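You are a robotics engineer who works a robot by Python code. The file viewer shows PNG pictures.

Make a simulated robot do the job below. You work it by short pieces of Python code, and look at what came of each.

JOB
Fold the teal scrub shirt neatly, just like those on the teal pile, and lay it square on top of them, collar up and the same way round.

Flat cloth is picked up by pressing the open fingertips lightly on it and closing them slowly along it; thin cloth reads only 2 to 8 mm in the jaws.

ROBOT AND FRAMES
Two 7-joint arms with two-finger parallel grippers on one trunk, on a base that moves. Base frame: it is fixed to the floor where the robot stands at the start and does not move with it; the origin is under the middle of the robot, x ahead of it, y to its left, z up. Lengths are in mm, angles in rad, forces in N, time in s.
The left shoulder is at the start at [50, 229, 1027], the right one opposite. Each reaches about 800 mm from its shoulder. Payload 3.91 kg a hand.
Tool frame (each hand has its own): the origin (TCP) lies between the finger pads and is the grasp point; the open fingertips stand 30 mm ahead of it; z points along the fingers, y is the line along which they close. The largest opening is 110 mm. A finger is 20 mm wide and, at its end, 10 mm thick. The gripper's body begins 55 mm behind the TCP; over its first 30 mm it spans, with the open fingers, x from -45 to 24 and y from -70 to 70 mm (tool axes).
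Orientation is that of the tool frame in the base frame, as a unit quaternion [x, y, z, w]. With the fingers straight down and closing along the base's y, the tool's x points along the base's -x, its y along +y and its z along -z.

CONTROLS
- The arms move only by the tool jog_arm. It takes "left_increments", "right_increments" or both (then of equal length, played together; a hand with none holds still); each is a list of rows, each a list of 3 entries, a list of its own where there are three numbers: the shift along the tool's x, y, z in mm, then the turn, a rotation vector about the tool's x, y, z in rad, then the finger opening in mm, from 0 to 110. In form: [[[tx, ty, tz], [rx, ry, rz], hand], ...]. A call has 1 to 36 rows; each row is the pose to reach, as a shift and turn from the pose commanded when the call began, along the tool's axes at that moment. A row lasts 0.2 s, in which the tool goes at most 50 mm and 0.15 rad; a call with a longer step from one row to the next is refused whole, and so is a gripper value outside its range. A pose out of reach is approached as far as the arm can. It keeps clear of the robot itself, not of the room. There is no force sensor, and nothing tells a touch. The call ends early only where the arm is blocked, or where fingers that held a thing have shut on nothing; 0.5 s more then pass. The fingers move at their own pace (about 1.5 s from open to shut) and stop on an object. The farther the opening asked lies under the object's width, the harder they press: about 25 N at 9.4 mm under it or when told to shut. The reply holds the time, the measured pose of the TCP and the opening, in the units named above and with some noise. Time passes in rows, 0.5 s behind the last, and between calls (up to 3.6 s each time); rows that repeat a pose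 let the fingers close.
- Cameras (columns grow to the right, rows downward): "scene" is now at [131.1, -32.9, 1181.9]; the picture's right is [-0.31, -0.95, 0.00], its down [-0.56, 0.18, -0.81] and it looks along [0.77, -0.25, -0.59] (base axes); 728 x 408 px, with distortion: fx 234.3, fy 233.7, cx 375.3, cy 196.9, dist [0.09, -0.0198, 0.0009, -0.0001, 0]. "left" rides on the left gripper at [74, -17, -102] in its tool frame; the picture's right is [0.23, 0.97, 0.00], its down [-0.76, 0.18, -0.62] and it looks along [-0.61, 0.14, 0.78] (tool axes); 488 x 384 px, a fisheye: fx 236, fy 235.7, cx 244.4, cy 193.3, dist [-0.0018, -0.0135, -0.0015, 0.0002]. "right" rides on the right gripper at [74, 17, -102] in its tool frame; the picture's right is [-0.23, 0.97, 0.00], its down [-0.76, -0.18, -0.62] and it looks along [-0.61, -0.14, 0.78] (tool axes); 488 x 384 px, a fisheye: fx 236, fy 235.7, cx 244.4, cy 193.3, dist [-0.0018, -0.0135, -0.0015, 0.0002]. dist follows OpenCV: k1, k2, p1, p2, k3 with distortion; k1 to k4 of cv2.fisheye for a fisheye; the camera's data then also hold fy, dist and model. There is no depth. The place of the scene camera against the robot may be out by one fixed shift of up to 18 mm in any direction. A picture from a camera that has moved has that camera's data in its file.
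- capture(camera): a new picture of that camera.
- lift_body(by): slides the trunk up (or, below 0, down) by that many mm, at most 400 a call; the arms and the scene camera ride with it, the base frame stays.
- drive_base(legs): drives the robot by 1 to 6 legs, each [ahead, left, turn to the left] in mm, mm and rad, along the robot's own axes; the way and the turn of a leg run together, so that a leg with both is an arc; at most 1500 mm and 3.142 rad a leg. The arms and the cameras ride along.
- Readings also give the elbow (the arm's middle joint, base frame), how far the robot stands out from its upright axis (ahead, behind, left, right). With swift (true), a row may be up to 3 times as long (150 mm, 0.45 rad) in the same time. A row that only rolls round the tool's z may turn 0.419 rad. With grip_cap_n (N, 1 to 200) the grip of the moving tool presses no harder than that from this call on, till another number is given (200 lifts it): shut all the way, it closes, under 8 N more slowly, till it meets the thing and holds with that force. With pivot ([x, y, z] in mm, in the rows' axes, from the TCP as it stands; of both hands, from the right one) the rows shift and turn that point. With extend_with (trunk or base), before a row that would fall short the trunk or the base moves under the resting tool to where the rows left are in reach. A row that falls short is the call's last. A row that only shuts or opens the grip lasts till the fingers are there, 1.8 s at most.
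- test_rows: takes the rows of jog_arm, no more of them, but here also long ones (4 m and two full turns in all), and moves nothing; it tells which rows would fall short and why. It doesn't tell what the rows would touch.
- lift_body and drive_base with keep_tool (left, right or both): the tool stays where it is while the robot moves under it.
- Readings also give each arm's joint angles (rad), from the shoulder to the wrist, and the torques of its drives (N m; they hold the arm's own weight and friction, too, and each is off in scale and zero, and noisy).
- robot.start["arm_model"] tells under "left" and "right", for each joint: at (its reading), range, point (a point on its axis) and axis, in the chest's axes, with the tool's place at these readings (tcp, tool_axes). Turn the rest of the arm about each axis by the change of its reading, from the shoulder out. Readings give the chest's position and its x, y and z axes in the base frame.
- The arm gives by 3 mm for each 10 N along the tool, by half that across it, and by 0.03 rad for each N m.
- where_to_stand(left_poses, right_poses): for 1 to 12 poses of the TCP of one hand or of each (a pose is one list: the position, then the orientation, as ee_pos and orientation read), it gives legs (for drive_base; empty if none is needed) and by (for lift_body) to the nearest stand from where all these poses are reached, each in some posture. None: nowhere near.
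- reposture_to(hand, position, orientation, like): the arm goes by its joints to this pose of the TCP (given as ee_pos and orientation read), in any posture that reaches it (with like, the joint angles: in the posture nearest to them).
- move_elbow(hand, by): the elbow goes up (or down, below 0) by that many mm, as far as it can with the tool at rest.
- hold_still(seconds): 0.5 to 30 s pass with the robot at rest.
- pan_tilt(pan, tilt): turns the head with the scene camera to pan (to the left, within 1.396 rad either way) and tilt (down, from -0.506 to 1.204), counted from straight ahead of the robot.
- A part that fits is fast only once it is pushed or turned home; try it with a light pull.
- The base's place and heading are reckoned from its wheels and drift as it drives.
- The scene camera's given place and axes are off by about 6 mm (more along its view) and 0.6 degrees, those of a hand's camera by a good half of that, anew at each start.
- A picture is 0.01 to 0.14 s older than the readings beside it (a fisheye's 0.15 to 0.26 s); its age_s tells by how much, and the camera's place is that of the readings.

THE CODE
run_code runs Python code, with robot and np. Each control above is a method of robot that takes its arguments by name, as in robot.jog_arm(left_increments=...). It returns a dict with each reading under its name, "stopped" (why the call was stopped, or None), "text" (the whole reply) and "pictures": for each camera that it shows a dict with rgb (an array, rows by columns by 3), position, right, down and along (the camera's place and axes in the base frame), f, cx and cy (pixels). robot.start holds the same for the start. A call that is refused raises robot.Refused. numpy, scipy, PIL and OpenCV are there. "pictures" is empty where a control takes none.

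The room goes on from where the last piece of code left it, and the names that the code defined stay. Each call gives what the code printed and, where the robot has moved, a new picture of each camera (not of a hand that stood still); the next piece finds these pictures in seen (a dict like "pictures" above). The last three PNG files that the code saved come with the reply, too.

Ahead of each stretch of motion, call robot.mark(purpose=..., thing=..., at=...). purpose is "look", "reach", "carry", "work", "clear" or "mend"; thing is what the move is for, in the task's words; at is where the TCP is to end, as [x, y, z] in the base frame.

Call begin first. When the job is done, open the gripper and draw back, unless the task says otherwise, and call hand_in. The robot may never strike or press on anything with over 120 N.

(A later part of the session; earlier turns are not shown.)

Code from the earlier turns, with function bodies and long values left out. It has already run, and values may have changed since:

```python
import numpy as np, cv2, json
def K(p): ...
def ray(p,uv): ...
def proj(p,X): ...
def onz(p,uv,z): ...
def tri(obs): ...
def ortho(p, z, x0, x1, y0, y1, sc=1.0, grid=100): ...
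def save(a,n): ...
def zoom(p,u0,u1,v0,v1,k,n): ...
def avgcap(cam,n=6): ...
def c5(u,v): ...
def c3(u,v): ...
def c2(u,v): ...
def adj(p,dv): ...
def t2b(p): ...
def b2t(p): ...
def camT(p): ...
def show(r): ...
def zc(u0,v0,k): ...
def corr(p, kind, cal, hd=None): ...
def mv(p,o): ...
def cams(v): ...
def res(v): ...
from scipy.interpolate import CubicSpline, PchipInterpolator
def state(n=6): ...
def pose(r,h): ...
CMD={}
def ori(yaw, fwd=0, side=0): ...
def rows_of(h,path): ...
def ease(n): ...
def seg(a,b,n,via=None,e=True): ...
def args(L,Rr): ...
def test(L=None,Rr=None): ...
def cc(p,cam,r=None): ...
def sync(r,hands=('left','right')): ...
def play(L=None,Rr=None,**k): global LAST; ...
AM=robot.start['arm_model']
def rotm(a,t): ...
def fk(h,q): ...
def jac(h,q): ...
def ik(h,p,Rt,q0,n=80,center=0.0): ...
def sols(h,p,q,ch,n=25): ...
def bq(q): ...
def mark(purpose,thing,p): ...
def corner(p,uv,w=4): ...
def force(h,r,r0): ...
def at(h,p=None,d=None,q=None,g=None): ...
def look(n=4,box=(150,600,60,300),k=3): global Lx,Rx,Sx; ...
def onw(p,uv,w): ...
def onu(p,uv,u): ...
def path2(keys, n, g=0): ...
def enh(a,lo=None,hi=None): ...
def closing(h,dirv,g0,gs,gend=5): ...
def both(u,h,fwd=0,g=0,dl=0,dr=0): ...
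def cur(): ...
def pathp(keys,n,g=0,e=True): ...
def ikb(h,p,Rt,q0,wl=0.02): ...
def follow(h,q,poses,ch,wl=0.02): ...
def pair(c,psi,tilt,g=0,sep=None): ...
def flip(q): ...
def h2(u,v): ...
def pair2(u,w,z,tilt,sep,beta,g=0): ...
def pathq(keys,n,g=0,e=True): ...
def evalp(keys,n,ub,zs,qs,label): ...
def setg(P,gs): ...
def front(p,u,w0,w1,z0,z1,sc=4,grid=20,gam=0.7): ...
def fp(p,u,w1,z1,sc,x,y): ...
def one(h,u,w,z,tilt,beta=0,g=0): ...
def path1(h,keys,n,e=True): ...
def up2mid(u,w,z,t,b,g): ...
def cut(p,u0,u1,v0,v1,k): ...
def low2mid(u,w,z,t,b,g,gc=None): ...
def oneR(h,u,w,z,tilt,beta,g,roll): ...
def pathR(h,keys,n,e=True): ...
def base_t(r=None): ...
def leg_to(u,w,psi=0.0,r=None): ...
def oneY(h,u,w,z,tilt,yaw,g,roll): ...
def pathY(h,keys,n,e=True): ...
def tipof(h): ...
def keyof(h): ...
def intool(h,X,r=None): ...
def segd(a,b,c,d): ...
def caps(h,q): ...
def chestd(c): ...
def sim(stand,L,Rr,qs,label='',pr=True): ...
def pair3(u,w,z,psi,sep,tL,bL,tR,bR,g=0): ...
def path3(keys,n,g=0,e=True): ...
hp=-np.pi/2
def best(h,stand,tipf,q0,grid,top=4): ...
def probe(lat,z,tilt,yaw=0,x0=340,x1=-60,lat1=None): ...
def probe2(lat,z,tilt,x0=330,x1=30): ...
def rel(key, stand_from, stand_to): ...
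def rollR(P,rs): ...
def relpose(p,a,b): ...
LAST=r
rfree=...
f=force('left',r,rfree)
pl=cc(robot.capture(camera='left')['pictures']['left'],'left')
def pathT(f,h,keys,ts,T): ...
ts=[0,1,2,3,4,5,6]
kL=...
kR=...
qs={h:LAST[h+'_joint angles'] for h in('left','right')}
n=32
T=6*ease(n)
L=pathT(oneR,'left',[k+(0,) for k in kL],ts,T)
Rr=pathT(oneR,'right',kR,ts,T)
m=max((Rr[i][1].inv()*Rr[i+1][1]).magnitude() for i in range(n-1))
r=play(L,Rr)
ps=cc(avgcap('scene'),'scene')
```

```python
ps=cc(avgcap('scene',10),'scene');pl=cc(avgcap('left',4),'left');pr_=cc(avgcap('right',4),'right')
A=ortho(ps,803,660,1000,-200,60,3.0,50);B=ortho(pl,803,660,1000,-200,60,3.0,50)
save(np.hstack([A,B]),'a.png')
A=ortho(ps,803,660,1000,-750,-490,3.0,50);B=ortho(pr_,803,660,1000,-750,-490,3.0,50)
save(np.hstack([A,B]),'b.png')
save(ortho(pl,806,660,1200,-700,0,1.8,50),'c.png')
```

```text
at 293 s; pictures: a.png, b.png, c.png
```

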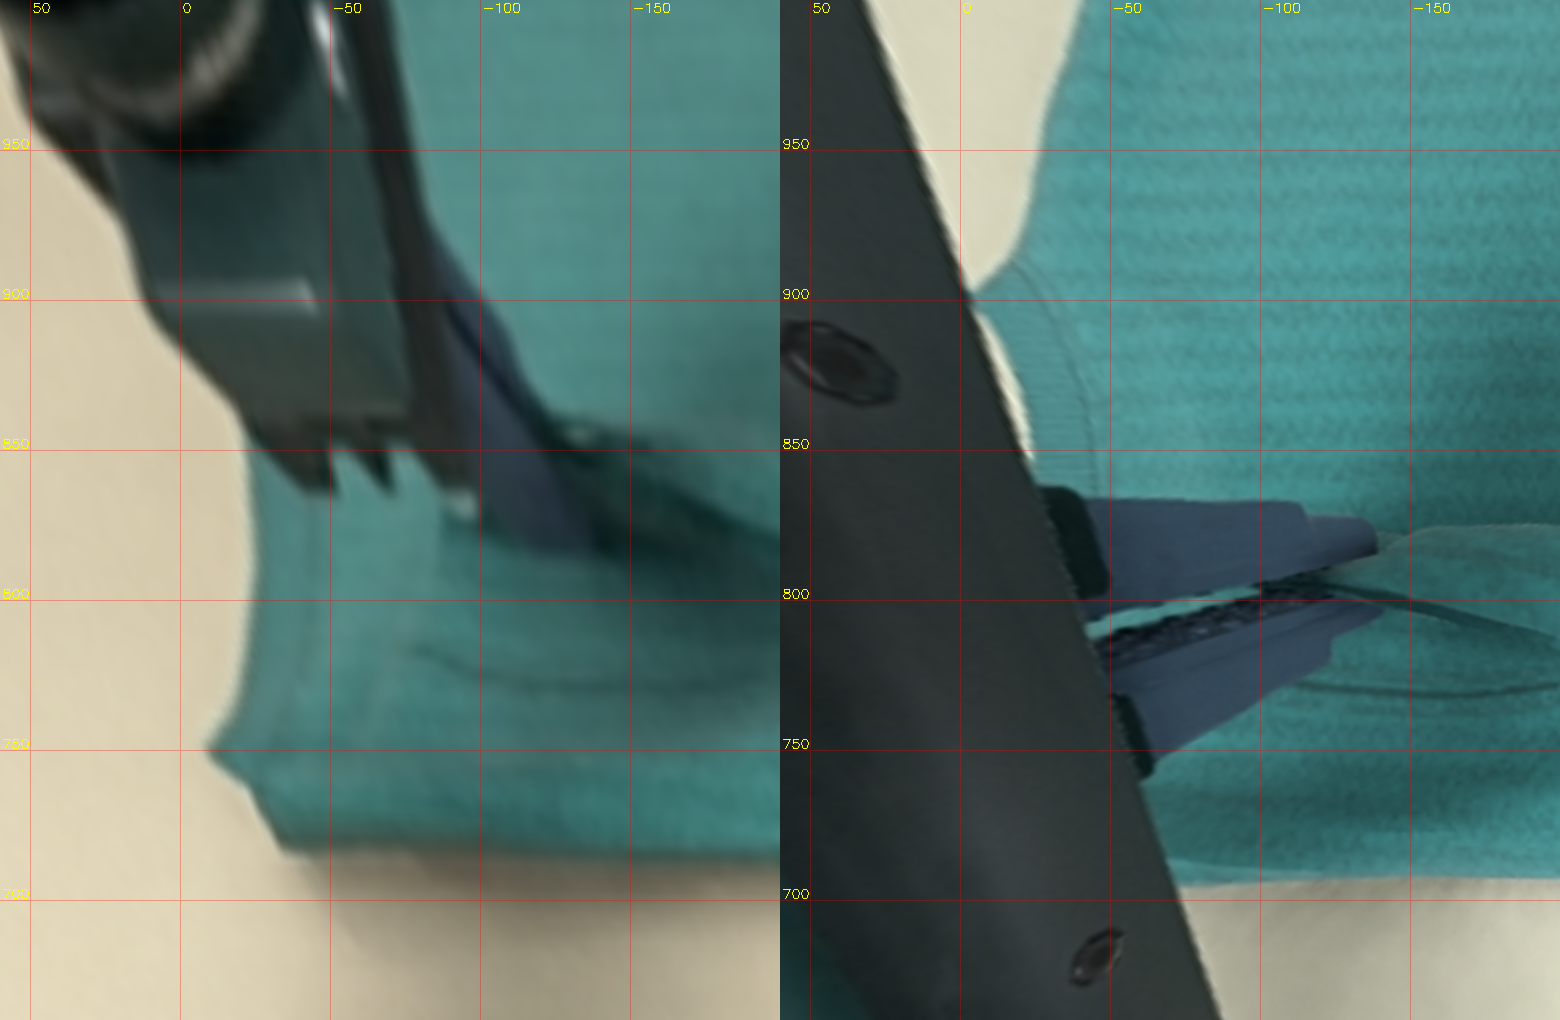

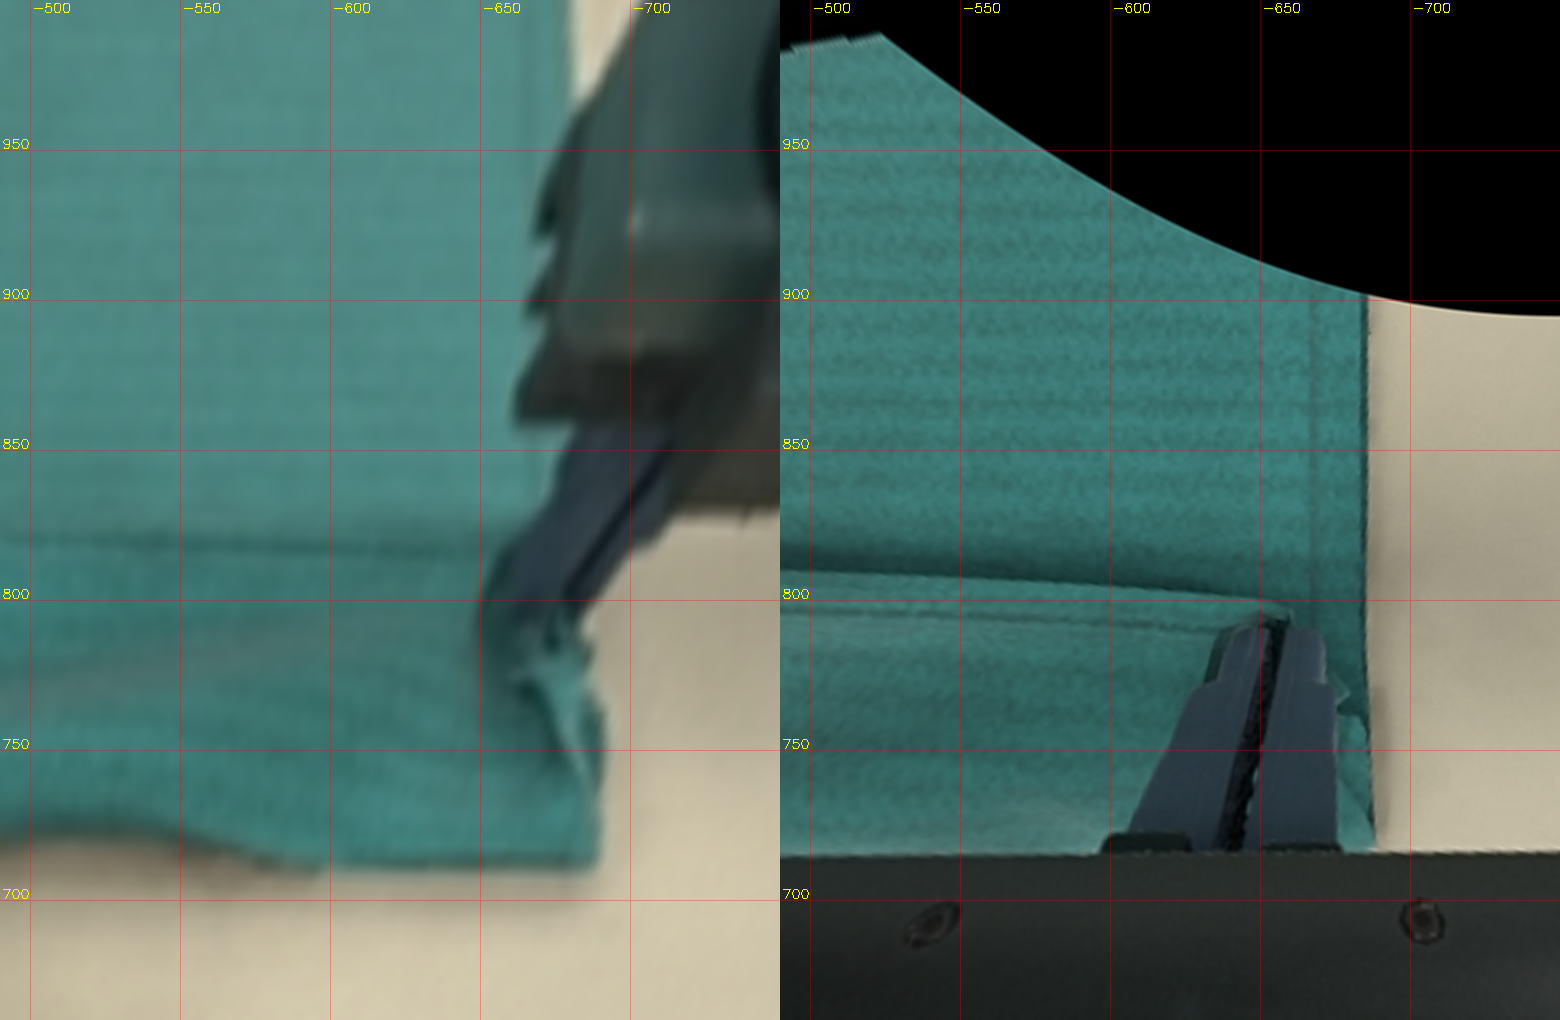

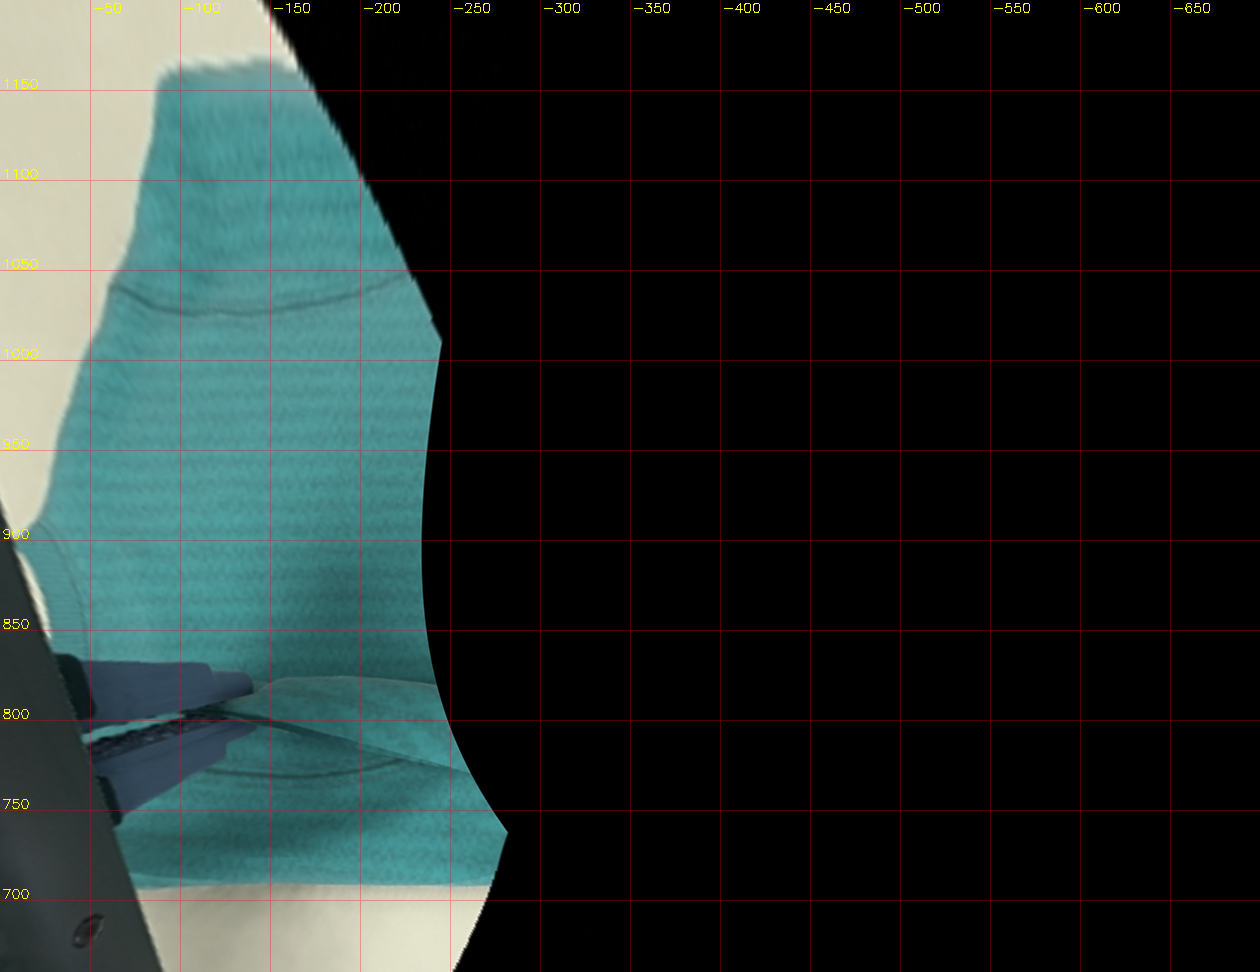

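```python
kL2=[kL[-1]+(0,),(798,-143,828,0.25,0,0,0),(787,-143,822,0.17,0,0,0),(784,-143,812,0.1,0,0,0)]
kR2=[kR[-1],(786,-663,820,0.27,0,0,-hp),(786,-664,815,0.23,0,0,-hp),(786,-665,810,0.2,0,0,-hp)]
n=7;T=3*ease(n)
L=pathT(oneR,'left',kL2,[0,1,2,3],T);Rr=pathT(oneR,'right',kR2,[0,1,2,3],T)
t=test(L,Rr)
if 'every row' in t['text']:
    mark('work','teal scrub shirt: lay the near side down',[781,-143,842])
    r=play(L,Rr)
ps=cc(avgcap('scene'),'scene');pl=cc(avgcap('left',3),'left');save(ortho(ps,804,600,1200,-800,100,1.6,50),'b.png')
save(np.hstack([ortho(ps,803,660,900,-320,40,2.4,50),ortho(pl,803,660,900,-320,40,2.4,50)]),'a.png')
```

```text
every row is in reach
stopped None t 294.8 base [141.1, -424.2, -0.161] chest [141.0, -425.6, 1091.9] out [660.0, 300.0, 480.0, 480.0]
left [ 780.7 -143.1  842.3] z [ 0.1   0.   -0.99] y [-0.99  0.   -0.1 ] w 5.2 q [ 1.67  0.68 -1.95  1.3  -1.47  1.21 -0.96] el [ 511.    3. 1110.]
right [ 779.8 -664.5  848.2] z [ 0.2   0.   -0.98] y [ 0.01 -1.   -0.  ] w 3.1 q [ 1.64  0.7  -1.87  1.36 -1.59  1.17  0.66] el [ 494. -819. 1103.]
at 295 s; pictures: scene, right, left, b.png, a.png
```

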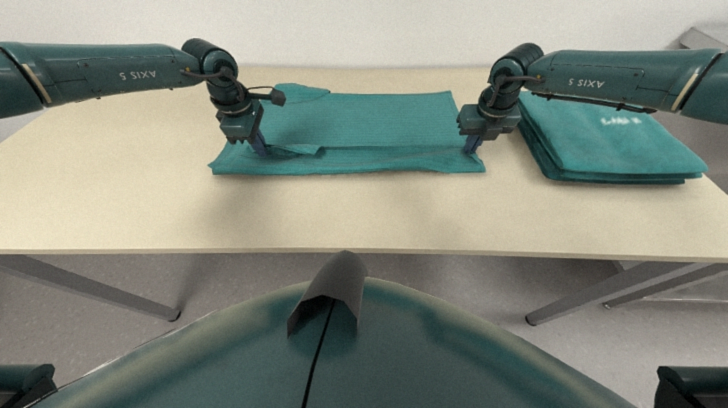

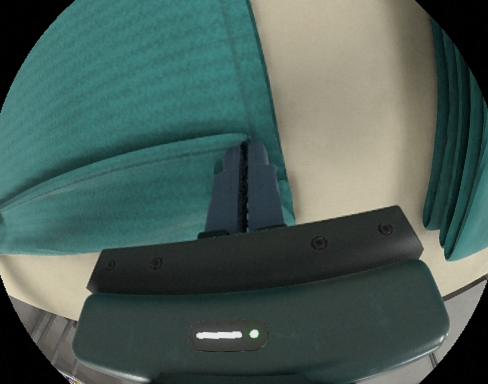

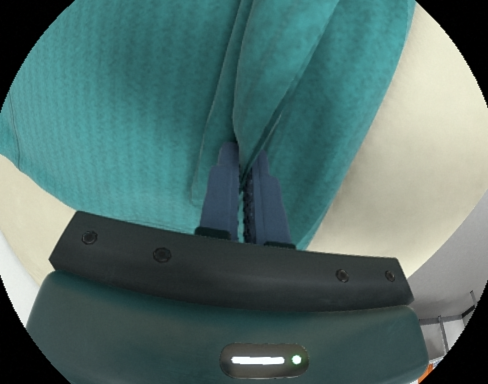

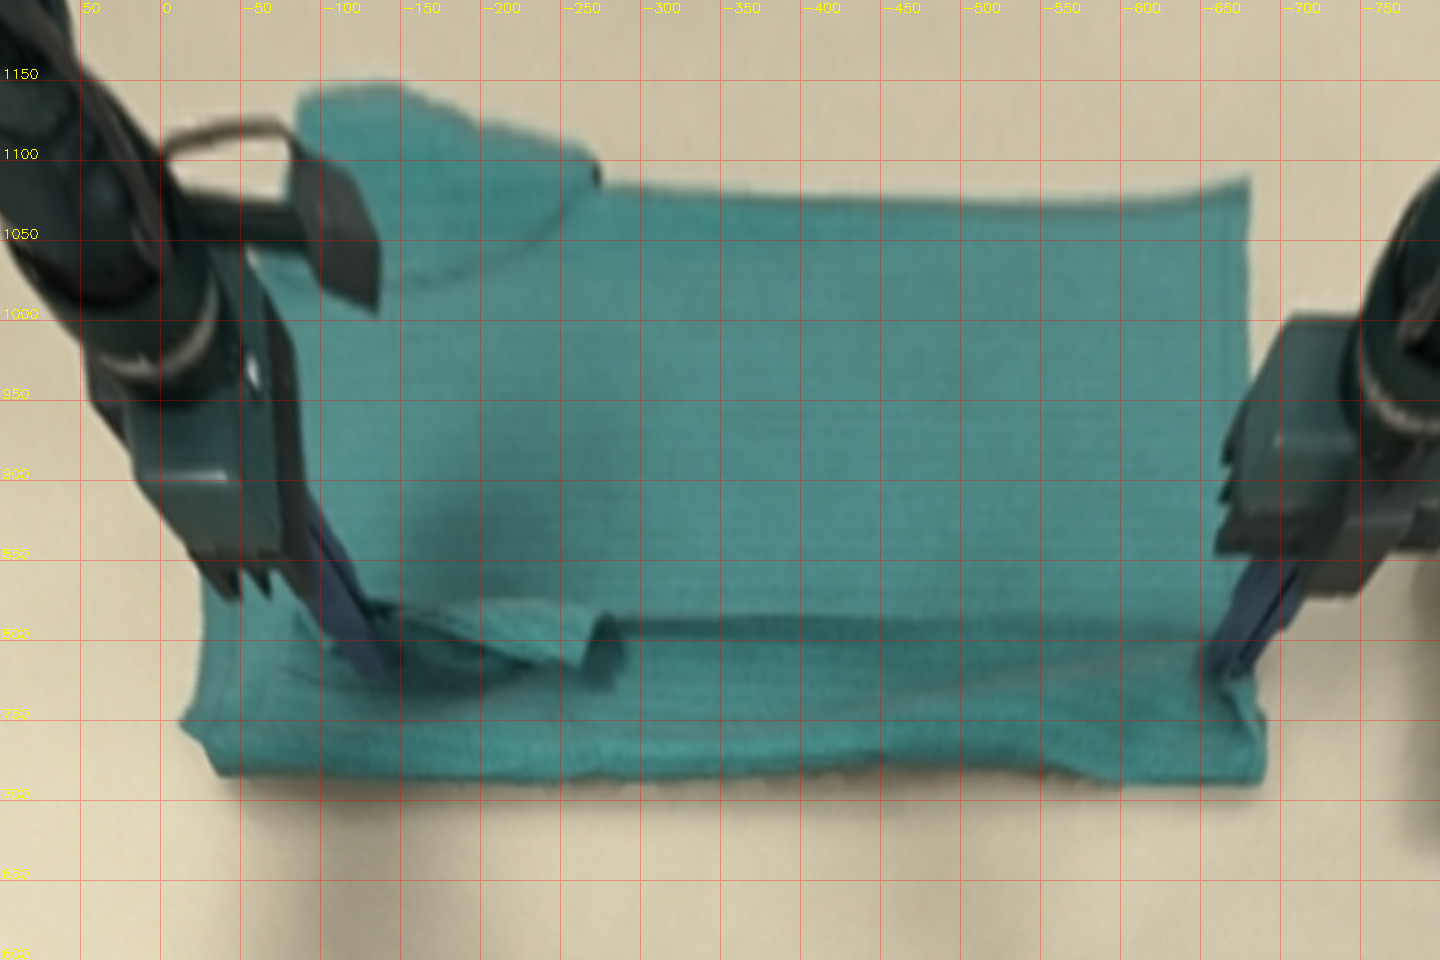

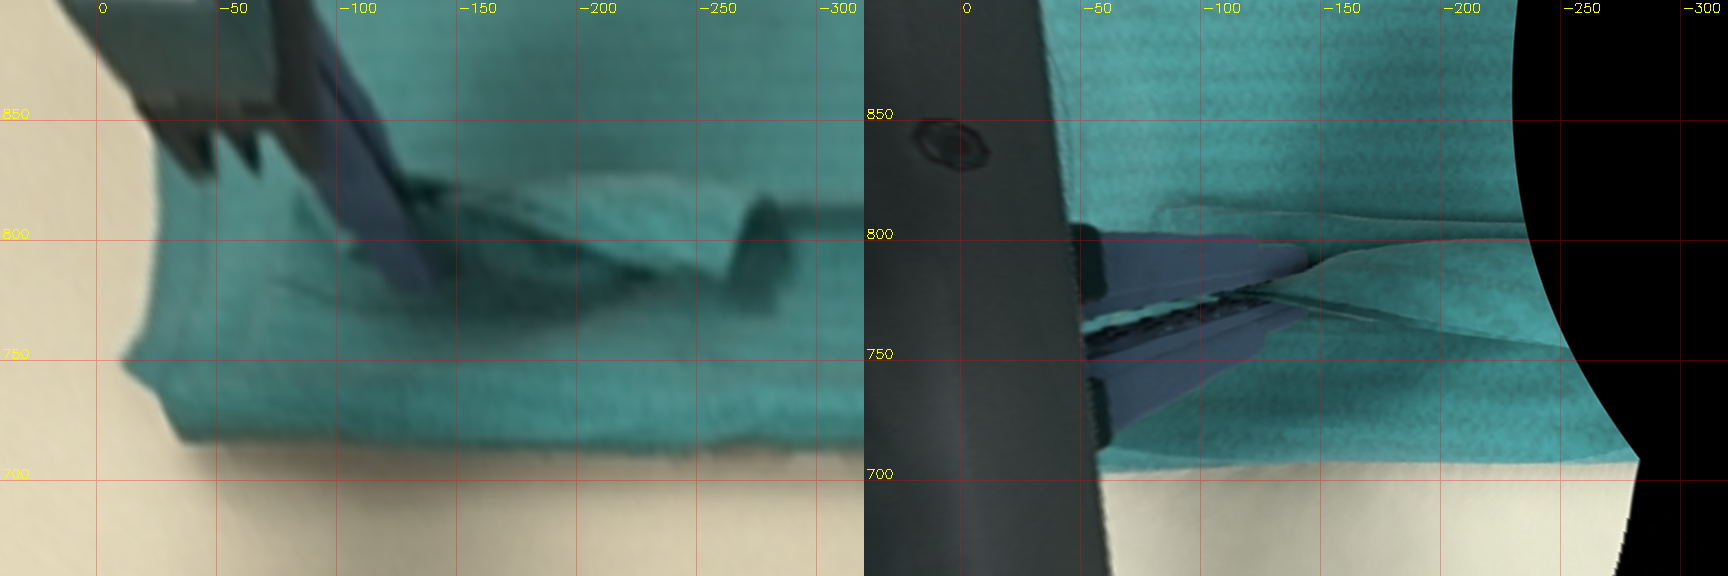

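```python
kL3=[kL2[-1],(797,-143,818,0.14,0,0,0),(811,-143,815,0.2,0,0,0),(813,-143,812,0.2,0,0,0)]
L=pathT(oneR,'left',kL3,[0,1,2,3],3*ease(4))
Rr=[list(CMD['right']) for _ in range(4)]
# open: the flap-side finger stays, the other moves off
for g in (12,22,32,32):
    L.append(oneR('left',813+(g-5)/2,-143,813+(g-5)/2*0.2,0.2,0,g,0))
    Rr.append(oneR('right',786,-665-(g-3)/2,811,0.2,0,g,-hp))
t=test(L,Rr)
if 'every row' in t['text']:
    mark('clear','teal scrub shirt: let go of the near side',[820,-143,845])
    r=play(L,Rr)
ps=cc(avgcap('scene'),'scene');pl=cc(avgcap('left',3),'left');pr_=cc(avgcap('right',3),'right');save(ortho(ps,804,600,1200,-800,100,1.6,50),'b.png')
save(np.hstack([cut(pl,90,380,0,260,3),cut(pr_,90,380,0,260,3)]),'a.png')
```

```text
every row is in reach
stopped None t 297.0 base [141.1, -424.2, -0.161] chest [141.2, -425.9, 1091.8] out [660.0, 300.0, 460.0, 490.0]
left [ 819.8 -143.3  845.4] z [ 0.2   0.   -0.98] y [-0.98  0.   -0.2 ] w 32.2 q [ 1.65  0.62 -1.92  1.17 -1.5   1.14 -1.  ] el [ 522.  -14. 1105.]
right [ 779.6 -679.7  848. ] z [ 0.2   0.   -0.98] y [-0. -1. -0.] w 32.2 q [ 1.64  0.72 -1.87  1.35 -1.58  1.17  0.63] el [ 489. -826. 1102.]
at 297 s; pictures: scene, right, left, b.png, a.png
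```

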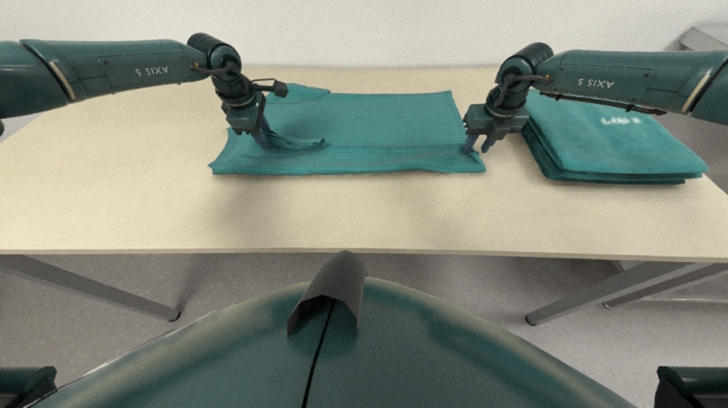

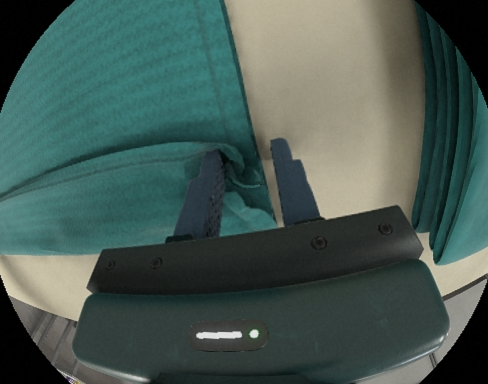

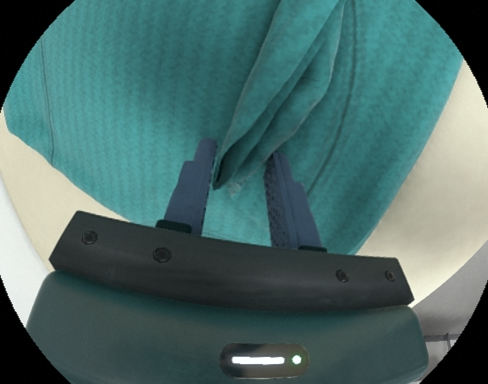

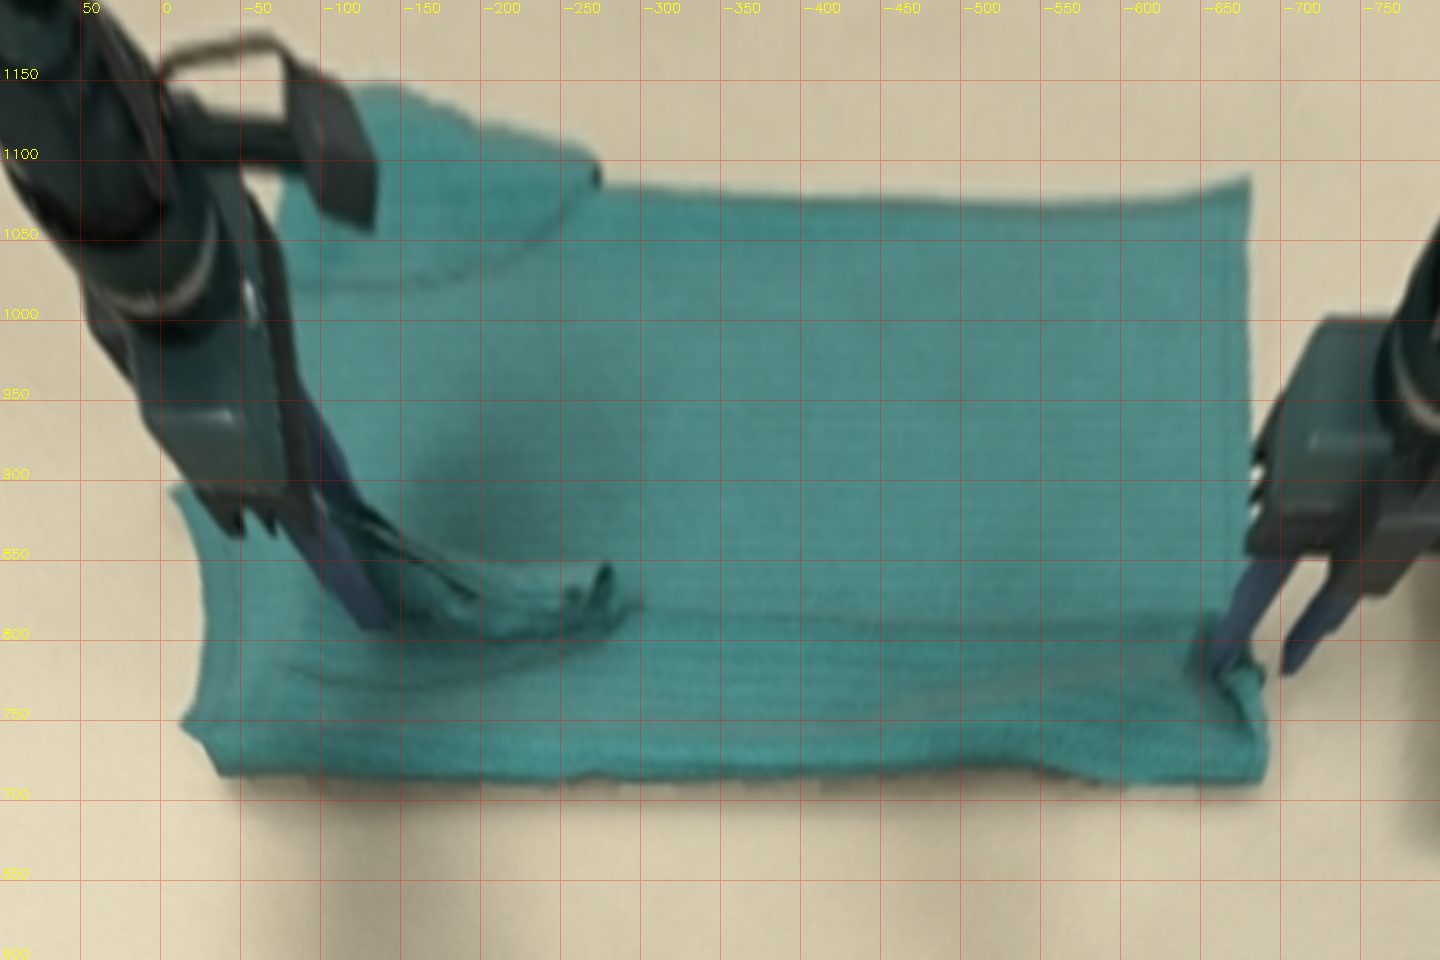

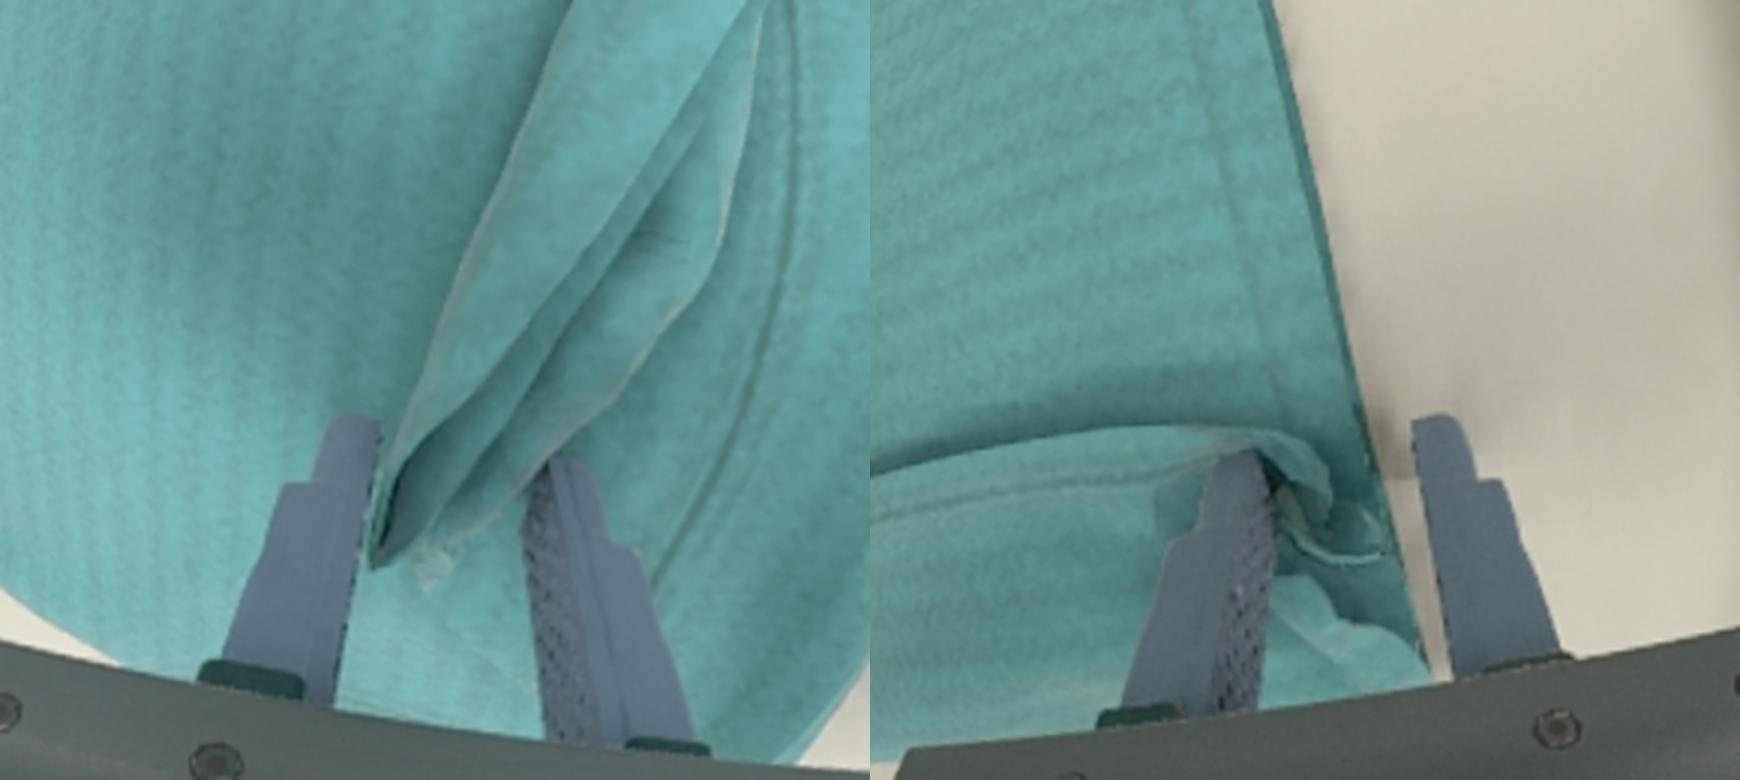

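```python
print(AM['left']['range'],AM['right']['range'])
qs0={h:LAST[h+'_joint angles'] for h in('left','right')}
def farfold(uL,tL,uR,tR):
    kL=[(uL,-100,800,tL,0,0,hp),(uL-15,-100,860,tL-0.08,0,0,hp+0.35),(uL-65,-100,912,tL-0.22,0,0,hp+0.95),(978,-100,932,tL-0.38,0,0,0),(900,-100,910,0.22,0,0,-hp-0.95),(856,-100,865,0.1,0,0,-hp-0.35),(840,-100,825,0.05,0,0,-hp)]
    kR=[(uR,-665,800,tR,0,0,-hp),(uR-12,-665,838,tR-0.05,0,0,-hp-0.35),(uR-45,-665,872,tR-0.15,0,0,-hp-0.95),(984,-665,886,tR-0.25,0,0,0),(938,-665,872,0.25,0,0,hp+0.95),(908,-665,846,0.15,0,0,hp+0.35),(896,-665,820,0.1,0,0,hp)]
    T=np.r_[0,6*ease(16)]
    return pathT(oneR,'left',kL,ts,T),pathT(oneR,'right',kR,ts,T)
for ub,cz in((315,1089),(320,1089),(320,1040)):
  for uL,tL,tR in((1115,0.7,0.6),(1115,0.8,0.65),(1125,0.85,0.65)):
    L,Rr=farfold(uL,tL,1072,tR)
    st=(ub,-382,-0.035,cz)
    L0=seg(relpose(CMD['left'],base_t(),st[:3]),L[0],8);R0=seg(relpose(CMD['right'],base_t(),st[:3]),Rr[0],8)
    q1=sim(st,L0,R0,qs0,f'{ub} {cz} {uL} {tL} {tR} in')[0]
    sim(st,L,Rr,q1,'   fold')
```

```text
[[-1.15192, 2.96706], [-0.40143, 2.56563], [-2.56563, 2.56563], [0.03491, 2.51327], [-2.86234, 2.86234], [-2.00713, 2.00713], [-3.00197, 3.00197]] [[-1.15192, 2.96706], [-0.40143, 2.56563], [-2.56563, 2.56563], [0.03491, 2.51327], [-2.86234, 2.86234], [-2.00713, 2.00713], [-3.00197, 3.00197]]
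315 1089 1115 0.7 0.6 in err 3 mg (np.float64(0.11), 'l', 4, 7) q4min 0.15 arms 348 chest 215 zmin 833 [1.4, 0.2, -1.5, 0.1, -1.6, 0.7, -0.0] [1.4, 0.3, -1.6, 0.5, -1.7, 0.8, 0.2]
   fold err 3 mg (np.float64(0.11), 'l', 4, 0) q4min 0.15 arms 348 chest 215 zmin 833 [1.6, 0.9, -1.7, 1.6, -1.6, 1.4, -2.5] [1.6, 0.7, -1.7, 1.2, -1.6, 1.4, -2.6]
315 1089 1115 0.8 0.65 in err 0 mg (np.float64(0.44), 'l', 4, 7) q4min 0.48 arms 348 chest 235 zmin 825 [1.4, 0.4, -1.6, 0.5, -1.8, 0.5, 0.3] [1.4, 0.4, -1.6, 0.6, -1.8, 0.8, 0.3]
   fold err 0 mg (np.float64(0.4), 'r', 7, 16) q4min 0.48 arms 348 chest 235 zmin 825 [1.6, 0.9, -1.8, 1.6, -1.6, 1.4, -2.5] [1.6, 0.7, -1.7, 1.2, -1.6, 1.4, -2.6]
315 1089 1125 0.85 0.65 in err 0 mg (np.float64(0.35), 'l', 4, 7) q4min 0.38 arms 348 chest 228 zmin 821 [1.3, 0.3, -1.6, 0.4, -1.7, 0.5, 0.2] [1.4, 0.4, -1.6, 0.6, -1.8, 0.8, 0.3]
   fold err 0 mg (np.float64(0.35), 'l', 4, 0) q4min 0.38 arms 348 chest 228 zmin 821 [1.6, 0.9, -1.8, 1.6, -1.6, 1.4, -2.5] [1.6, 0.7, -1.7, 1.2, -1.6, 1.4, -2.6]
320 1089 1115 0.7 0.6 in err 0 mg (np.float64(0.24), 'l', 4, 7) q4min 0.27 arms 348 chest 223 zmin 832 [1.4, 0.3, -1.6, 0.3, -1.6, 0.7, 0.1] [1.4, 0.3, -1.6, 0.6, -1.7, 0.8, 0.3]
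   fold err 0 mg (np.float64(0.24), 'l', 4, 0) q4min 0.27 arms 348 chest 223 zmin 832 [1.6, 0.9, -1.8, 1.6, -1.6, 1.4, -2.4] [1.6, 0.7, -1.7, 1.3, -1.6, 1.4, -2.6]
320 1089 1115 0.8 0.65 in err 0 mg (np.float64(0.52), 'l', 4, 7) q4min 0.56 arms 348 chest 240 zmin 825 [1.4, 0.4, -1.6, 0.6, -1.8, 0.6, 0.4] [1.4, 0.4, -1.6, 0.7, -1.8, 0.8, 0.4]
   fold err 0 mg (np.float64(0.41), 'r', 7, 16) q4min 0.56 arms 348 chest 240 zmin 825 [1.6, 0.9, -1.8, 1.6, -1.6, 1.4, -2.4] [1.6, 0.7, -1.7, 1.3, -1.6, 1.4, -2.6]
320 1089 1125 0.85 0.65 in err 0 mg (np.float64(0.45), 'l', 4, 7) q4min 0.49 arms 348 chest 235 zmin 821 [1.3, 0.4, -1.6, 0.5, -1.8, 0.5, 0.3] [1.4, 0.4, -1.6, 0.7, -1.8, 0.8, 0.4]
   fold err 0 mg (np.float64(0.41), 'r', 7, 16) q4min 0.49 arms 348 chest 235 zmin 821 [1.6, 0.9, -1.8, 1.6, -1.6, 1.4, -2.4] [1.6, 0.7, -1.7, 1.3, -1.6, 1.4, -2.6]
320 1040 1115 0.7 0.6 in err 0 mg (np.float64(0.44), 'l', 4, 7) q4min 0.48 arms 348 chest 239 zmin 832 [1.5, 0.4, -1.6, 0.5, -1.7, 0.7, 0.2] [1.5, 0.4, -1.6, 0.7, -1.7, 0.9, 0.3]
   fold err 0 mg (np.float64(0.41), 'r', 7, 16) q4min 0.48 arms 348 chest 239 zmin 832 [1.7, 0.9, -1.8, 1.6, -1.5, 1.4, -2.4] [1.7, 0.7, -1.7, 1.3, -1.5, 1.4, -2.6]
320 1040 1115 0.8 0.65 in err 0 mg (np.float64(0.65), 'l', 4, 7) q4min 0.68 arms 348 chest 247 zmin 825 [1.5, 0.5, -1.7, 0.7, -1.8, 0.6, 0.4] [1.5, 0.4, -1.6, 0.8, -1.8, 0.8, 0.4]
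   fold err 0 mg (np.float64(0.41), 'r', 7, 16) q4min 0.68 arms 348 chest 247 zmin 825 [1.7, 0.9, -1.8, 1.6, -1.5, 1.4, -2.4] [1.7, 0.7, -1.7, 1.3, -1.5, 1.4, -2.6]
320 1040 1125 0.85 0.65 in err 0 mg (np.float64(0.6), 'l', 4, 7) q4min 0.64 arms 348 chest 247 zmin 821 [1.4, 0.4, -1.7, 0.6, -1.9, 0.6, 0.4] [1.5, 0.4, -1.6, 0.8, -1.8, 0.8, 0.4]
   fold err 0 mg (np.float64(0.41), 'r', 7, 16) q4min 0.64 arms 348 chest 247 zmin 821 [1.7, 0.9, -1.8, 1.6, -1.5, 1.4, -2.4] [1.7, 0.7, -1.7, 1.3, -1.5, 1.4, -2.6]
at 297 s; pictures: none, as the robot has not moved
```

```python
stN=(320,-382,-0.035);cur=base_t()
preL=oneR('left',1108,-97,842,0.78,0,42,hp);preR=oneR('right',1066,-672,842,0.62,0,40,-hp)
aL=relpose(preL,stN,cur);aR=relpose(preR,stN,cur)
s1=oneR('left',872,-143,826,0.25,0,32,0);s2=oneR('left',900,-138,850,0.35,0,34,-0.15)
L=seg(CMD['left'],s1,3,e=False)+seg(s1,s2,2,e=False)+seg(s2,aL,13,via=[(s2[0]+aL[0])/2+[0,0,14]])
s1=oneR('right',788,-690,820,0.2,0,32,-hp);s2=oneR('right',810,-692,848,0.25,0,34,-hp)
Rr=seg(CMD['right'],s1,3,e=False)+seg(s1,s2,2,e=False)+seg(s2,aR,13,via=[(s2[0]+aR[0])/2+[0,0,10]])
print(max((L[i][1].inv()*L[i+1][1]).magnitude() for i in range(len(L)-1)))
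t=test(L,Rr)
if 'every row' in t['text']:
    mark('reach','teal scrub shirt: far sleeve and far hem corner',preL[0])
    r=play(L,Rr)
    ps=cc(avgcap('scene'),'scene');save(ortho(ps,804,600,1200,-800,100,1.6,50),'b.png')
    print(leg_to(*stN))
```

```text
0.1430162773904732
every row is in reach
stopped None t 301.1 base [141.1, -424.2, -0.161] chest [141.0, -425.8, 1087.8] out [780.0, 300.0, 420.0, 400.0]
left [961.6 -99.6 863.1] z [ 0.7   0.01 -0.71] y [ 0.01 -1.   -0.  ] w 41.2 q [ 1.55  0.48 -1.95  0.73 -1.62  0.56  0.46] el [ 541.  -52. 1073.]
right [ 933.8 -674.7  874.1] z [ 0.58  0.01 -0.81] y [ 0.02 -1.   -0.  ] w 38.2 q [ 1.55  0.43 -1.8   0.77 -1.64  0.8   0.39] el [ 535. -748. 1078.]
[118.60745059954223, 20.391576246695337, -0.01899999999999999]
at 301 s; pictures: scene, right, left, b.png
```

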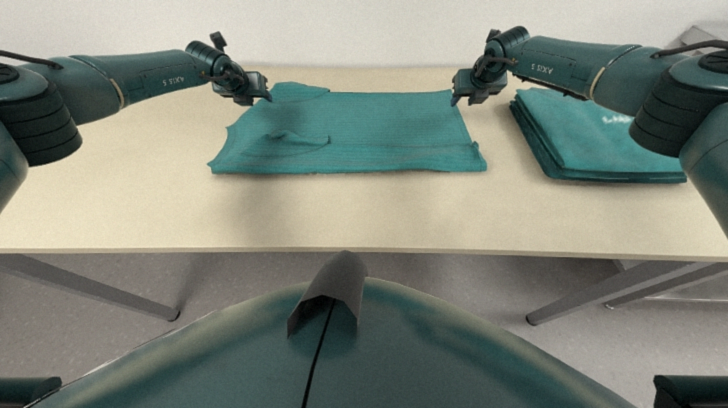

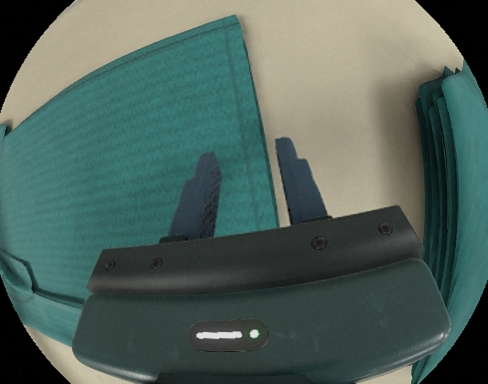

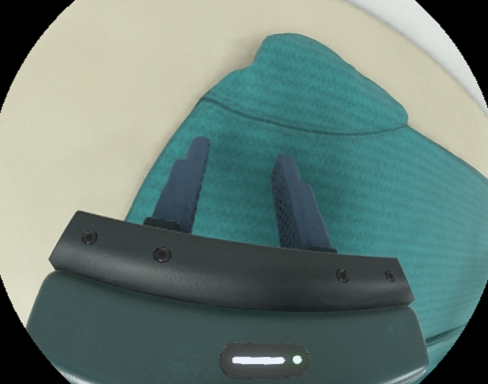

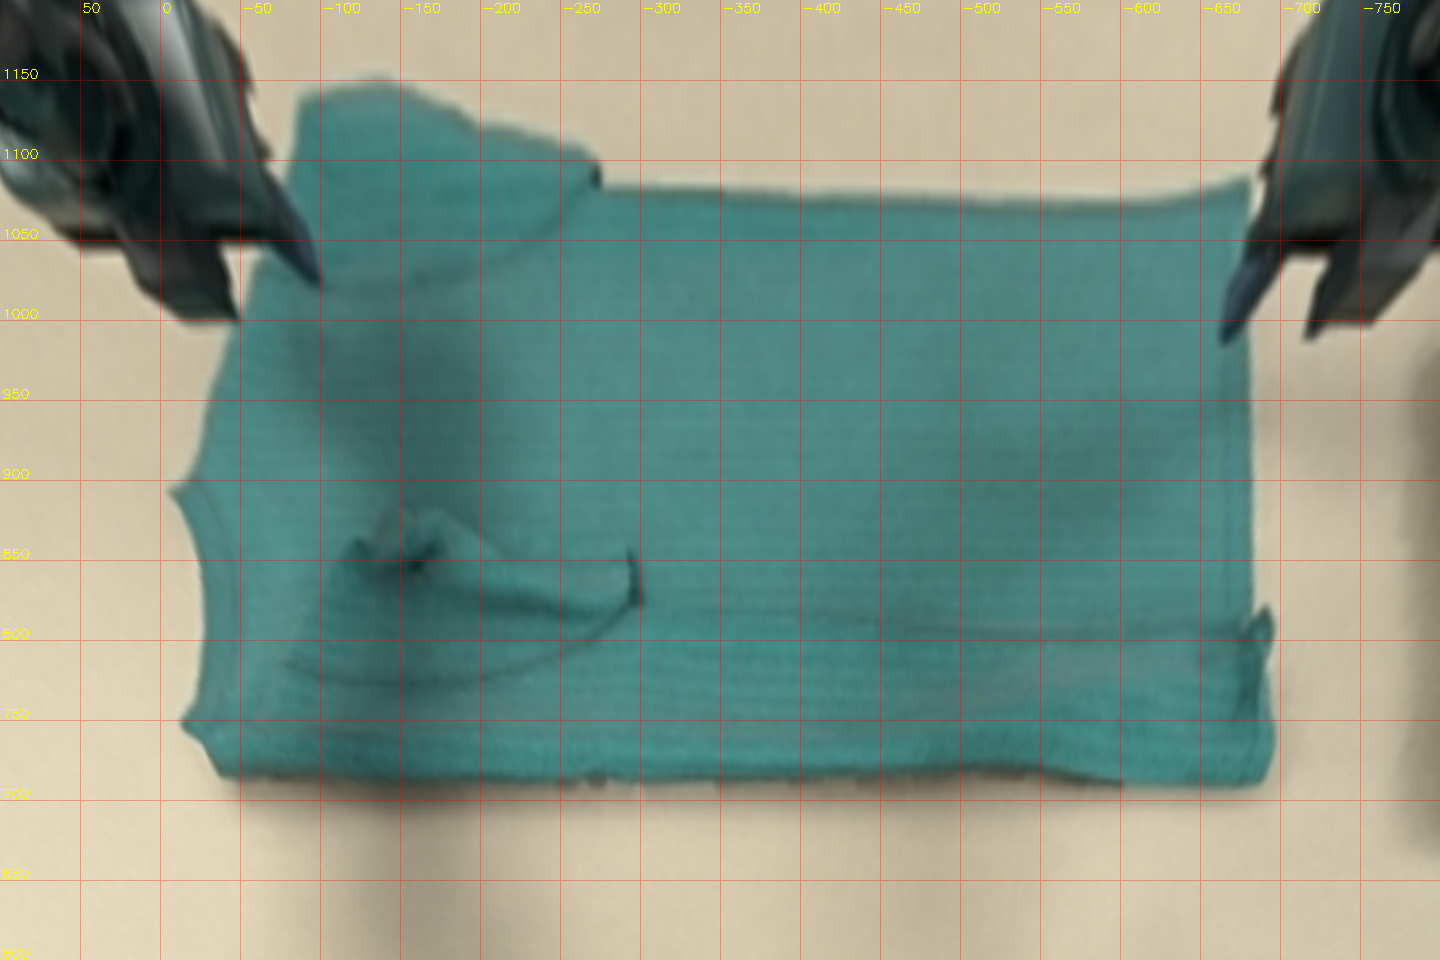

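```python
psA=ps;plA=cc(avgcap('left',4),'left');prA=cc(avgcap('right',4),'right')
save(np.hstack([ortho(plA,802,950,1200,-300,0,2.6,50),ortho(prA,802,950,1200,-800,-500,2.6,50)]),'a.png')
mark('reach','teal scrub shirt: far sleeve and far hem corner',preL[0])
r=robot.drive_base(legs=[leg_to(*stN)]);LAST=r;sync(r);CMD['left'][2]=42;CMD['right'][2]=40;show(r);print(base_t())
ps=cc(avgcap('scene'),'scene');pl=cc(avgcap('left',4),'left');pr_=cc(avgcap('right',4),'right')
save(ortho(ps,804,600,1200,-800,100,1.6,50),'b.png')
save(np.hstack([ortho(pl,802,950,1200,-300,0,2.6,50),ortho(pr_,802,950,1200,-800,-500,2.6,50)]),'c.png')
```

```text
stopped None t 302.6 base [262.3, -424.7, -0.185] chest [260.9, -426.5, 1087.7] out [780.0, 300.0, 420.0, 400.0]
left [1086.3  -99.1  863.1] z [ 0.7   0.   -0.71] y [ 0. -1. -0.] w 41.2 q [ 1.55  0.48 -1.96  0.73 -1.63  0.56  0.48] el [ 667.  -43. 1074.]
right [1046.3 -673.1  873.7] z [ 0.58  0.   -0.81] y [-0. -1. -0.] w 38.2 q [ 1.55  0.43 -1.8   0.77 -1.64  0.8   0.4 ] el [ 645. -737. 1078.]
(np.float64(320.9133340083897), np.float64(-382.342793910935), -0.04000000000000001)
at 303 s; pictures: scene, right, left, a.png, b.png, c.png
```

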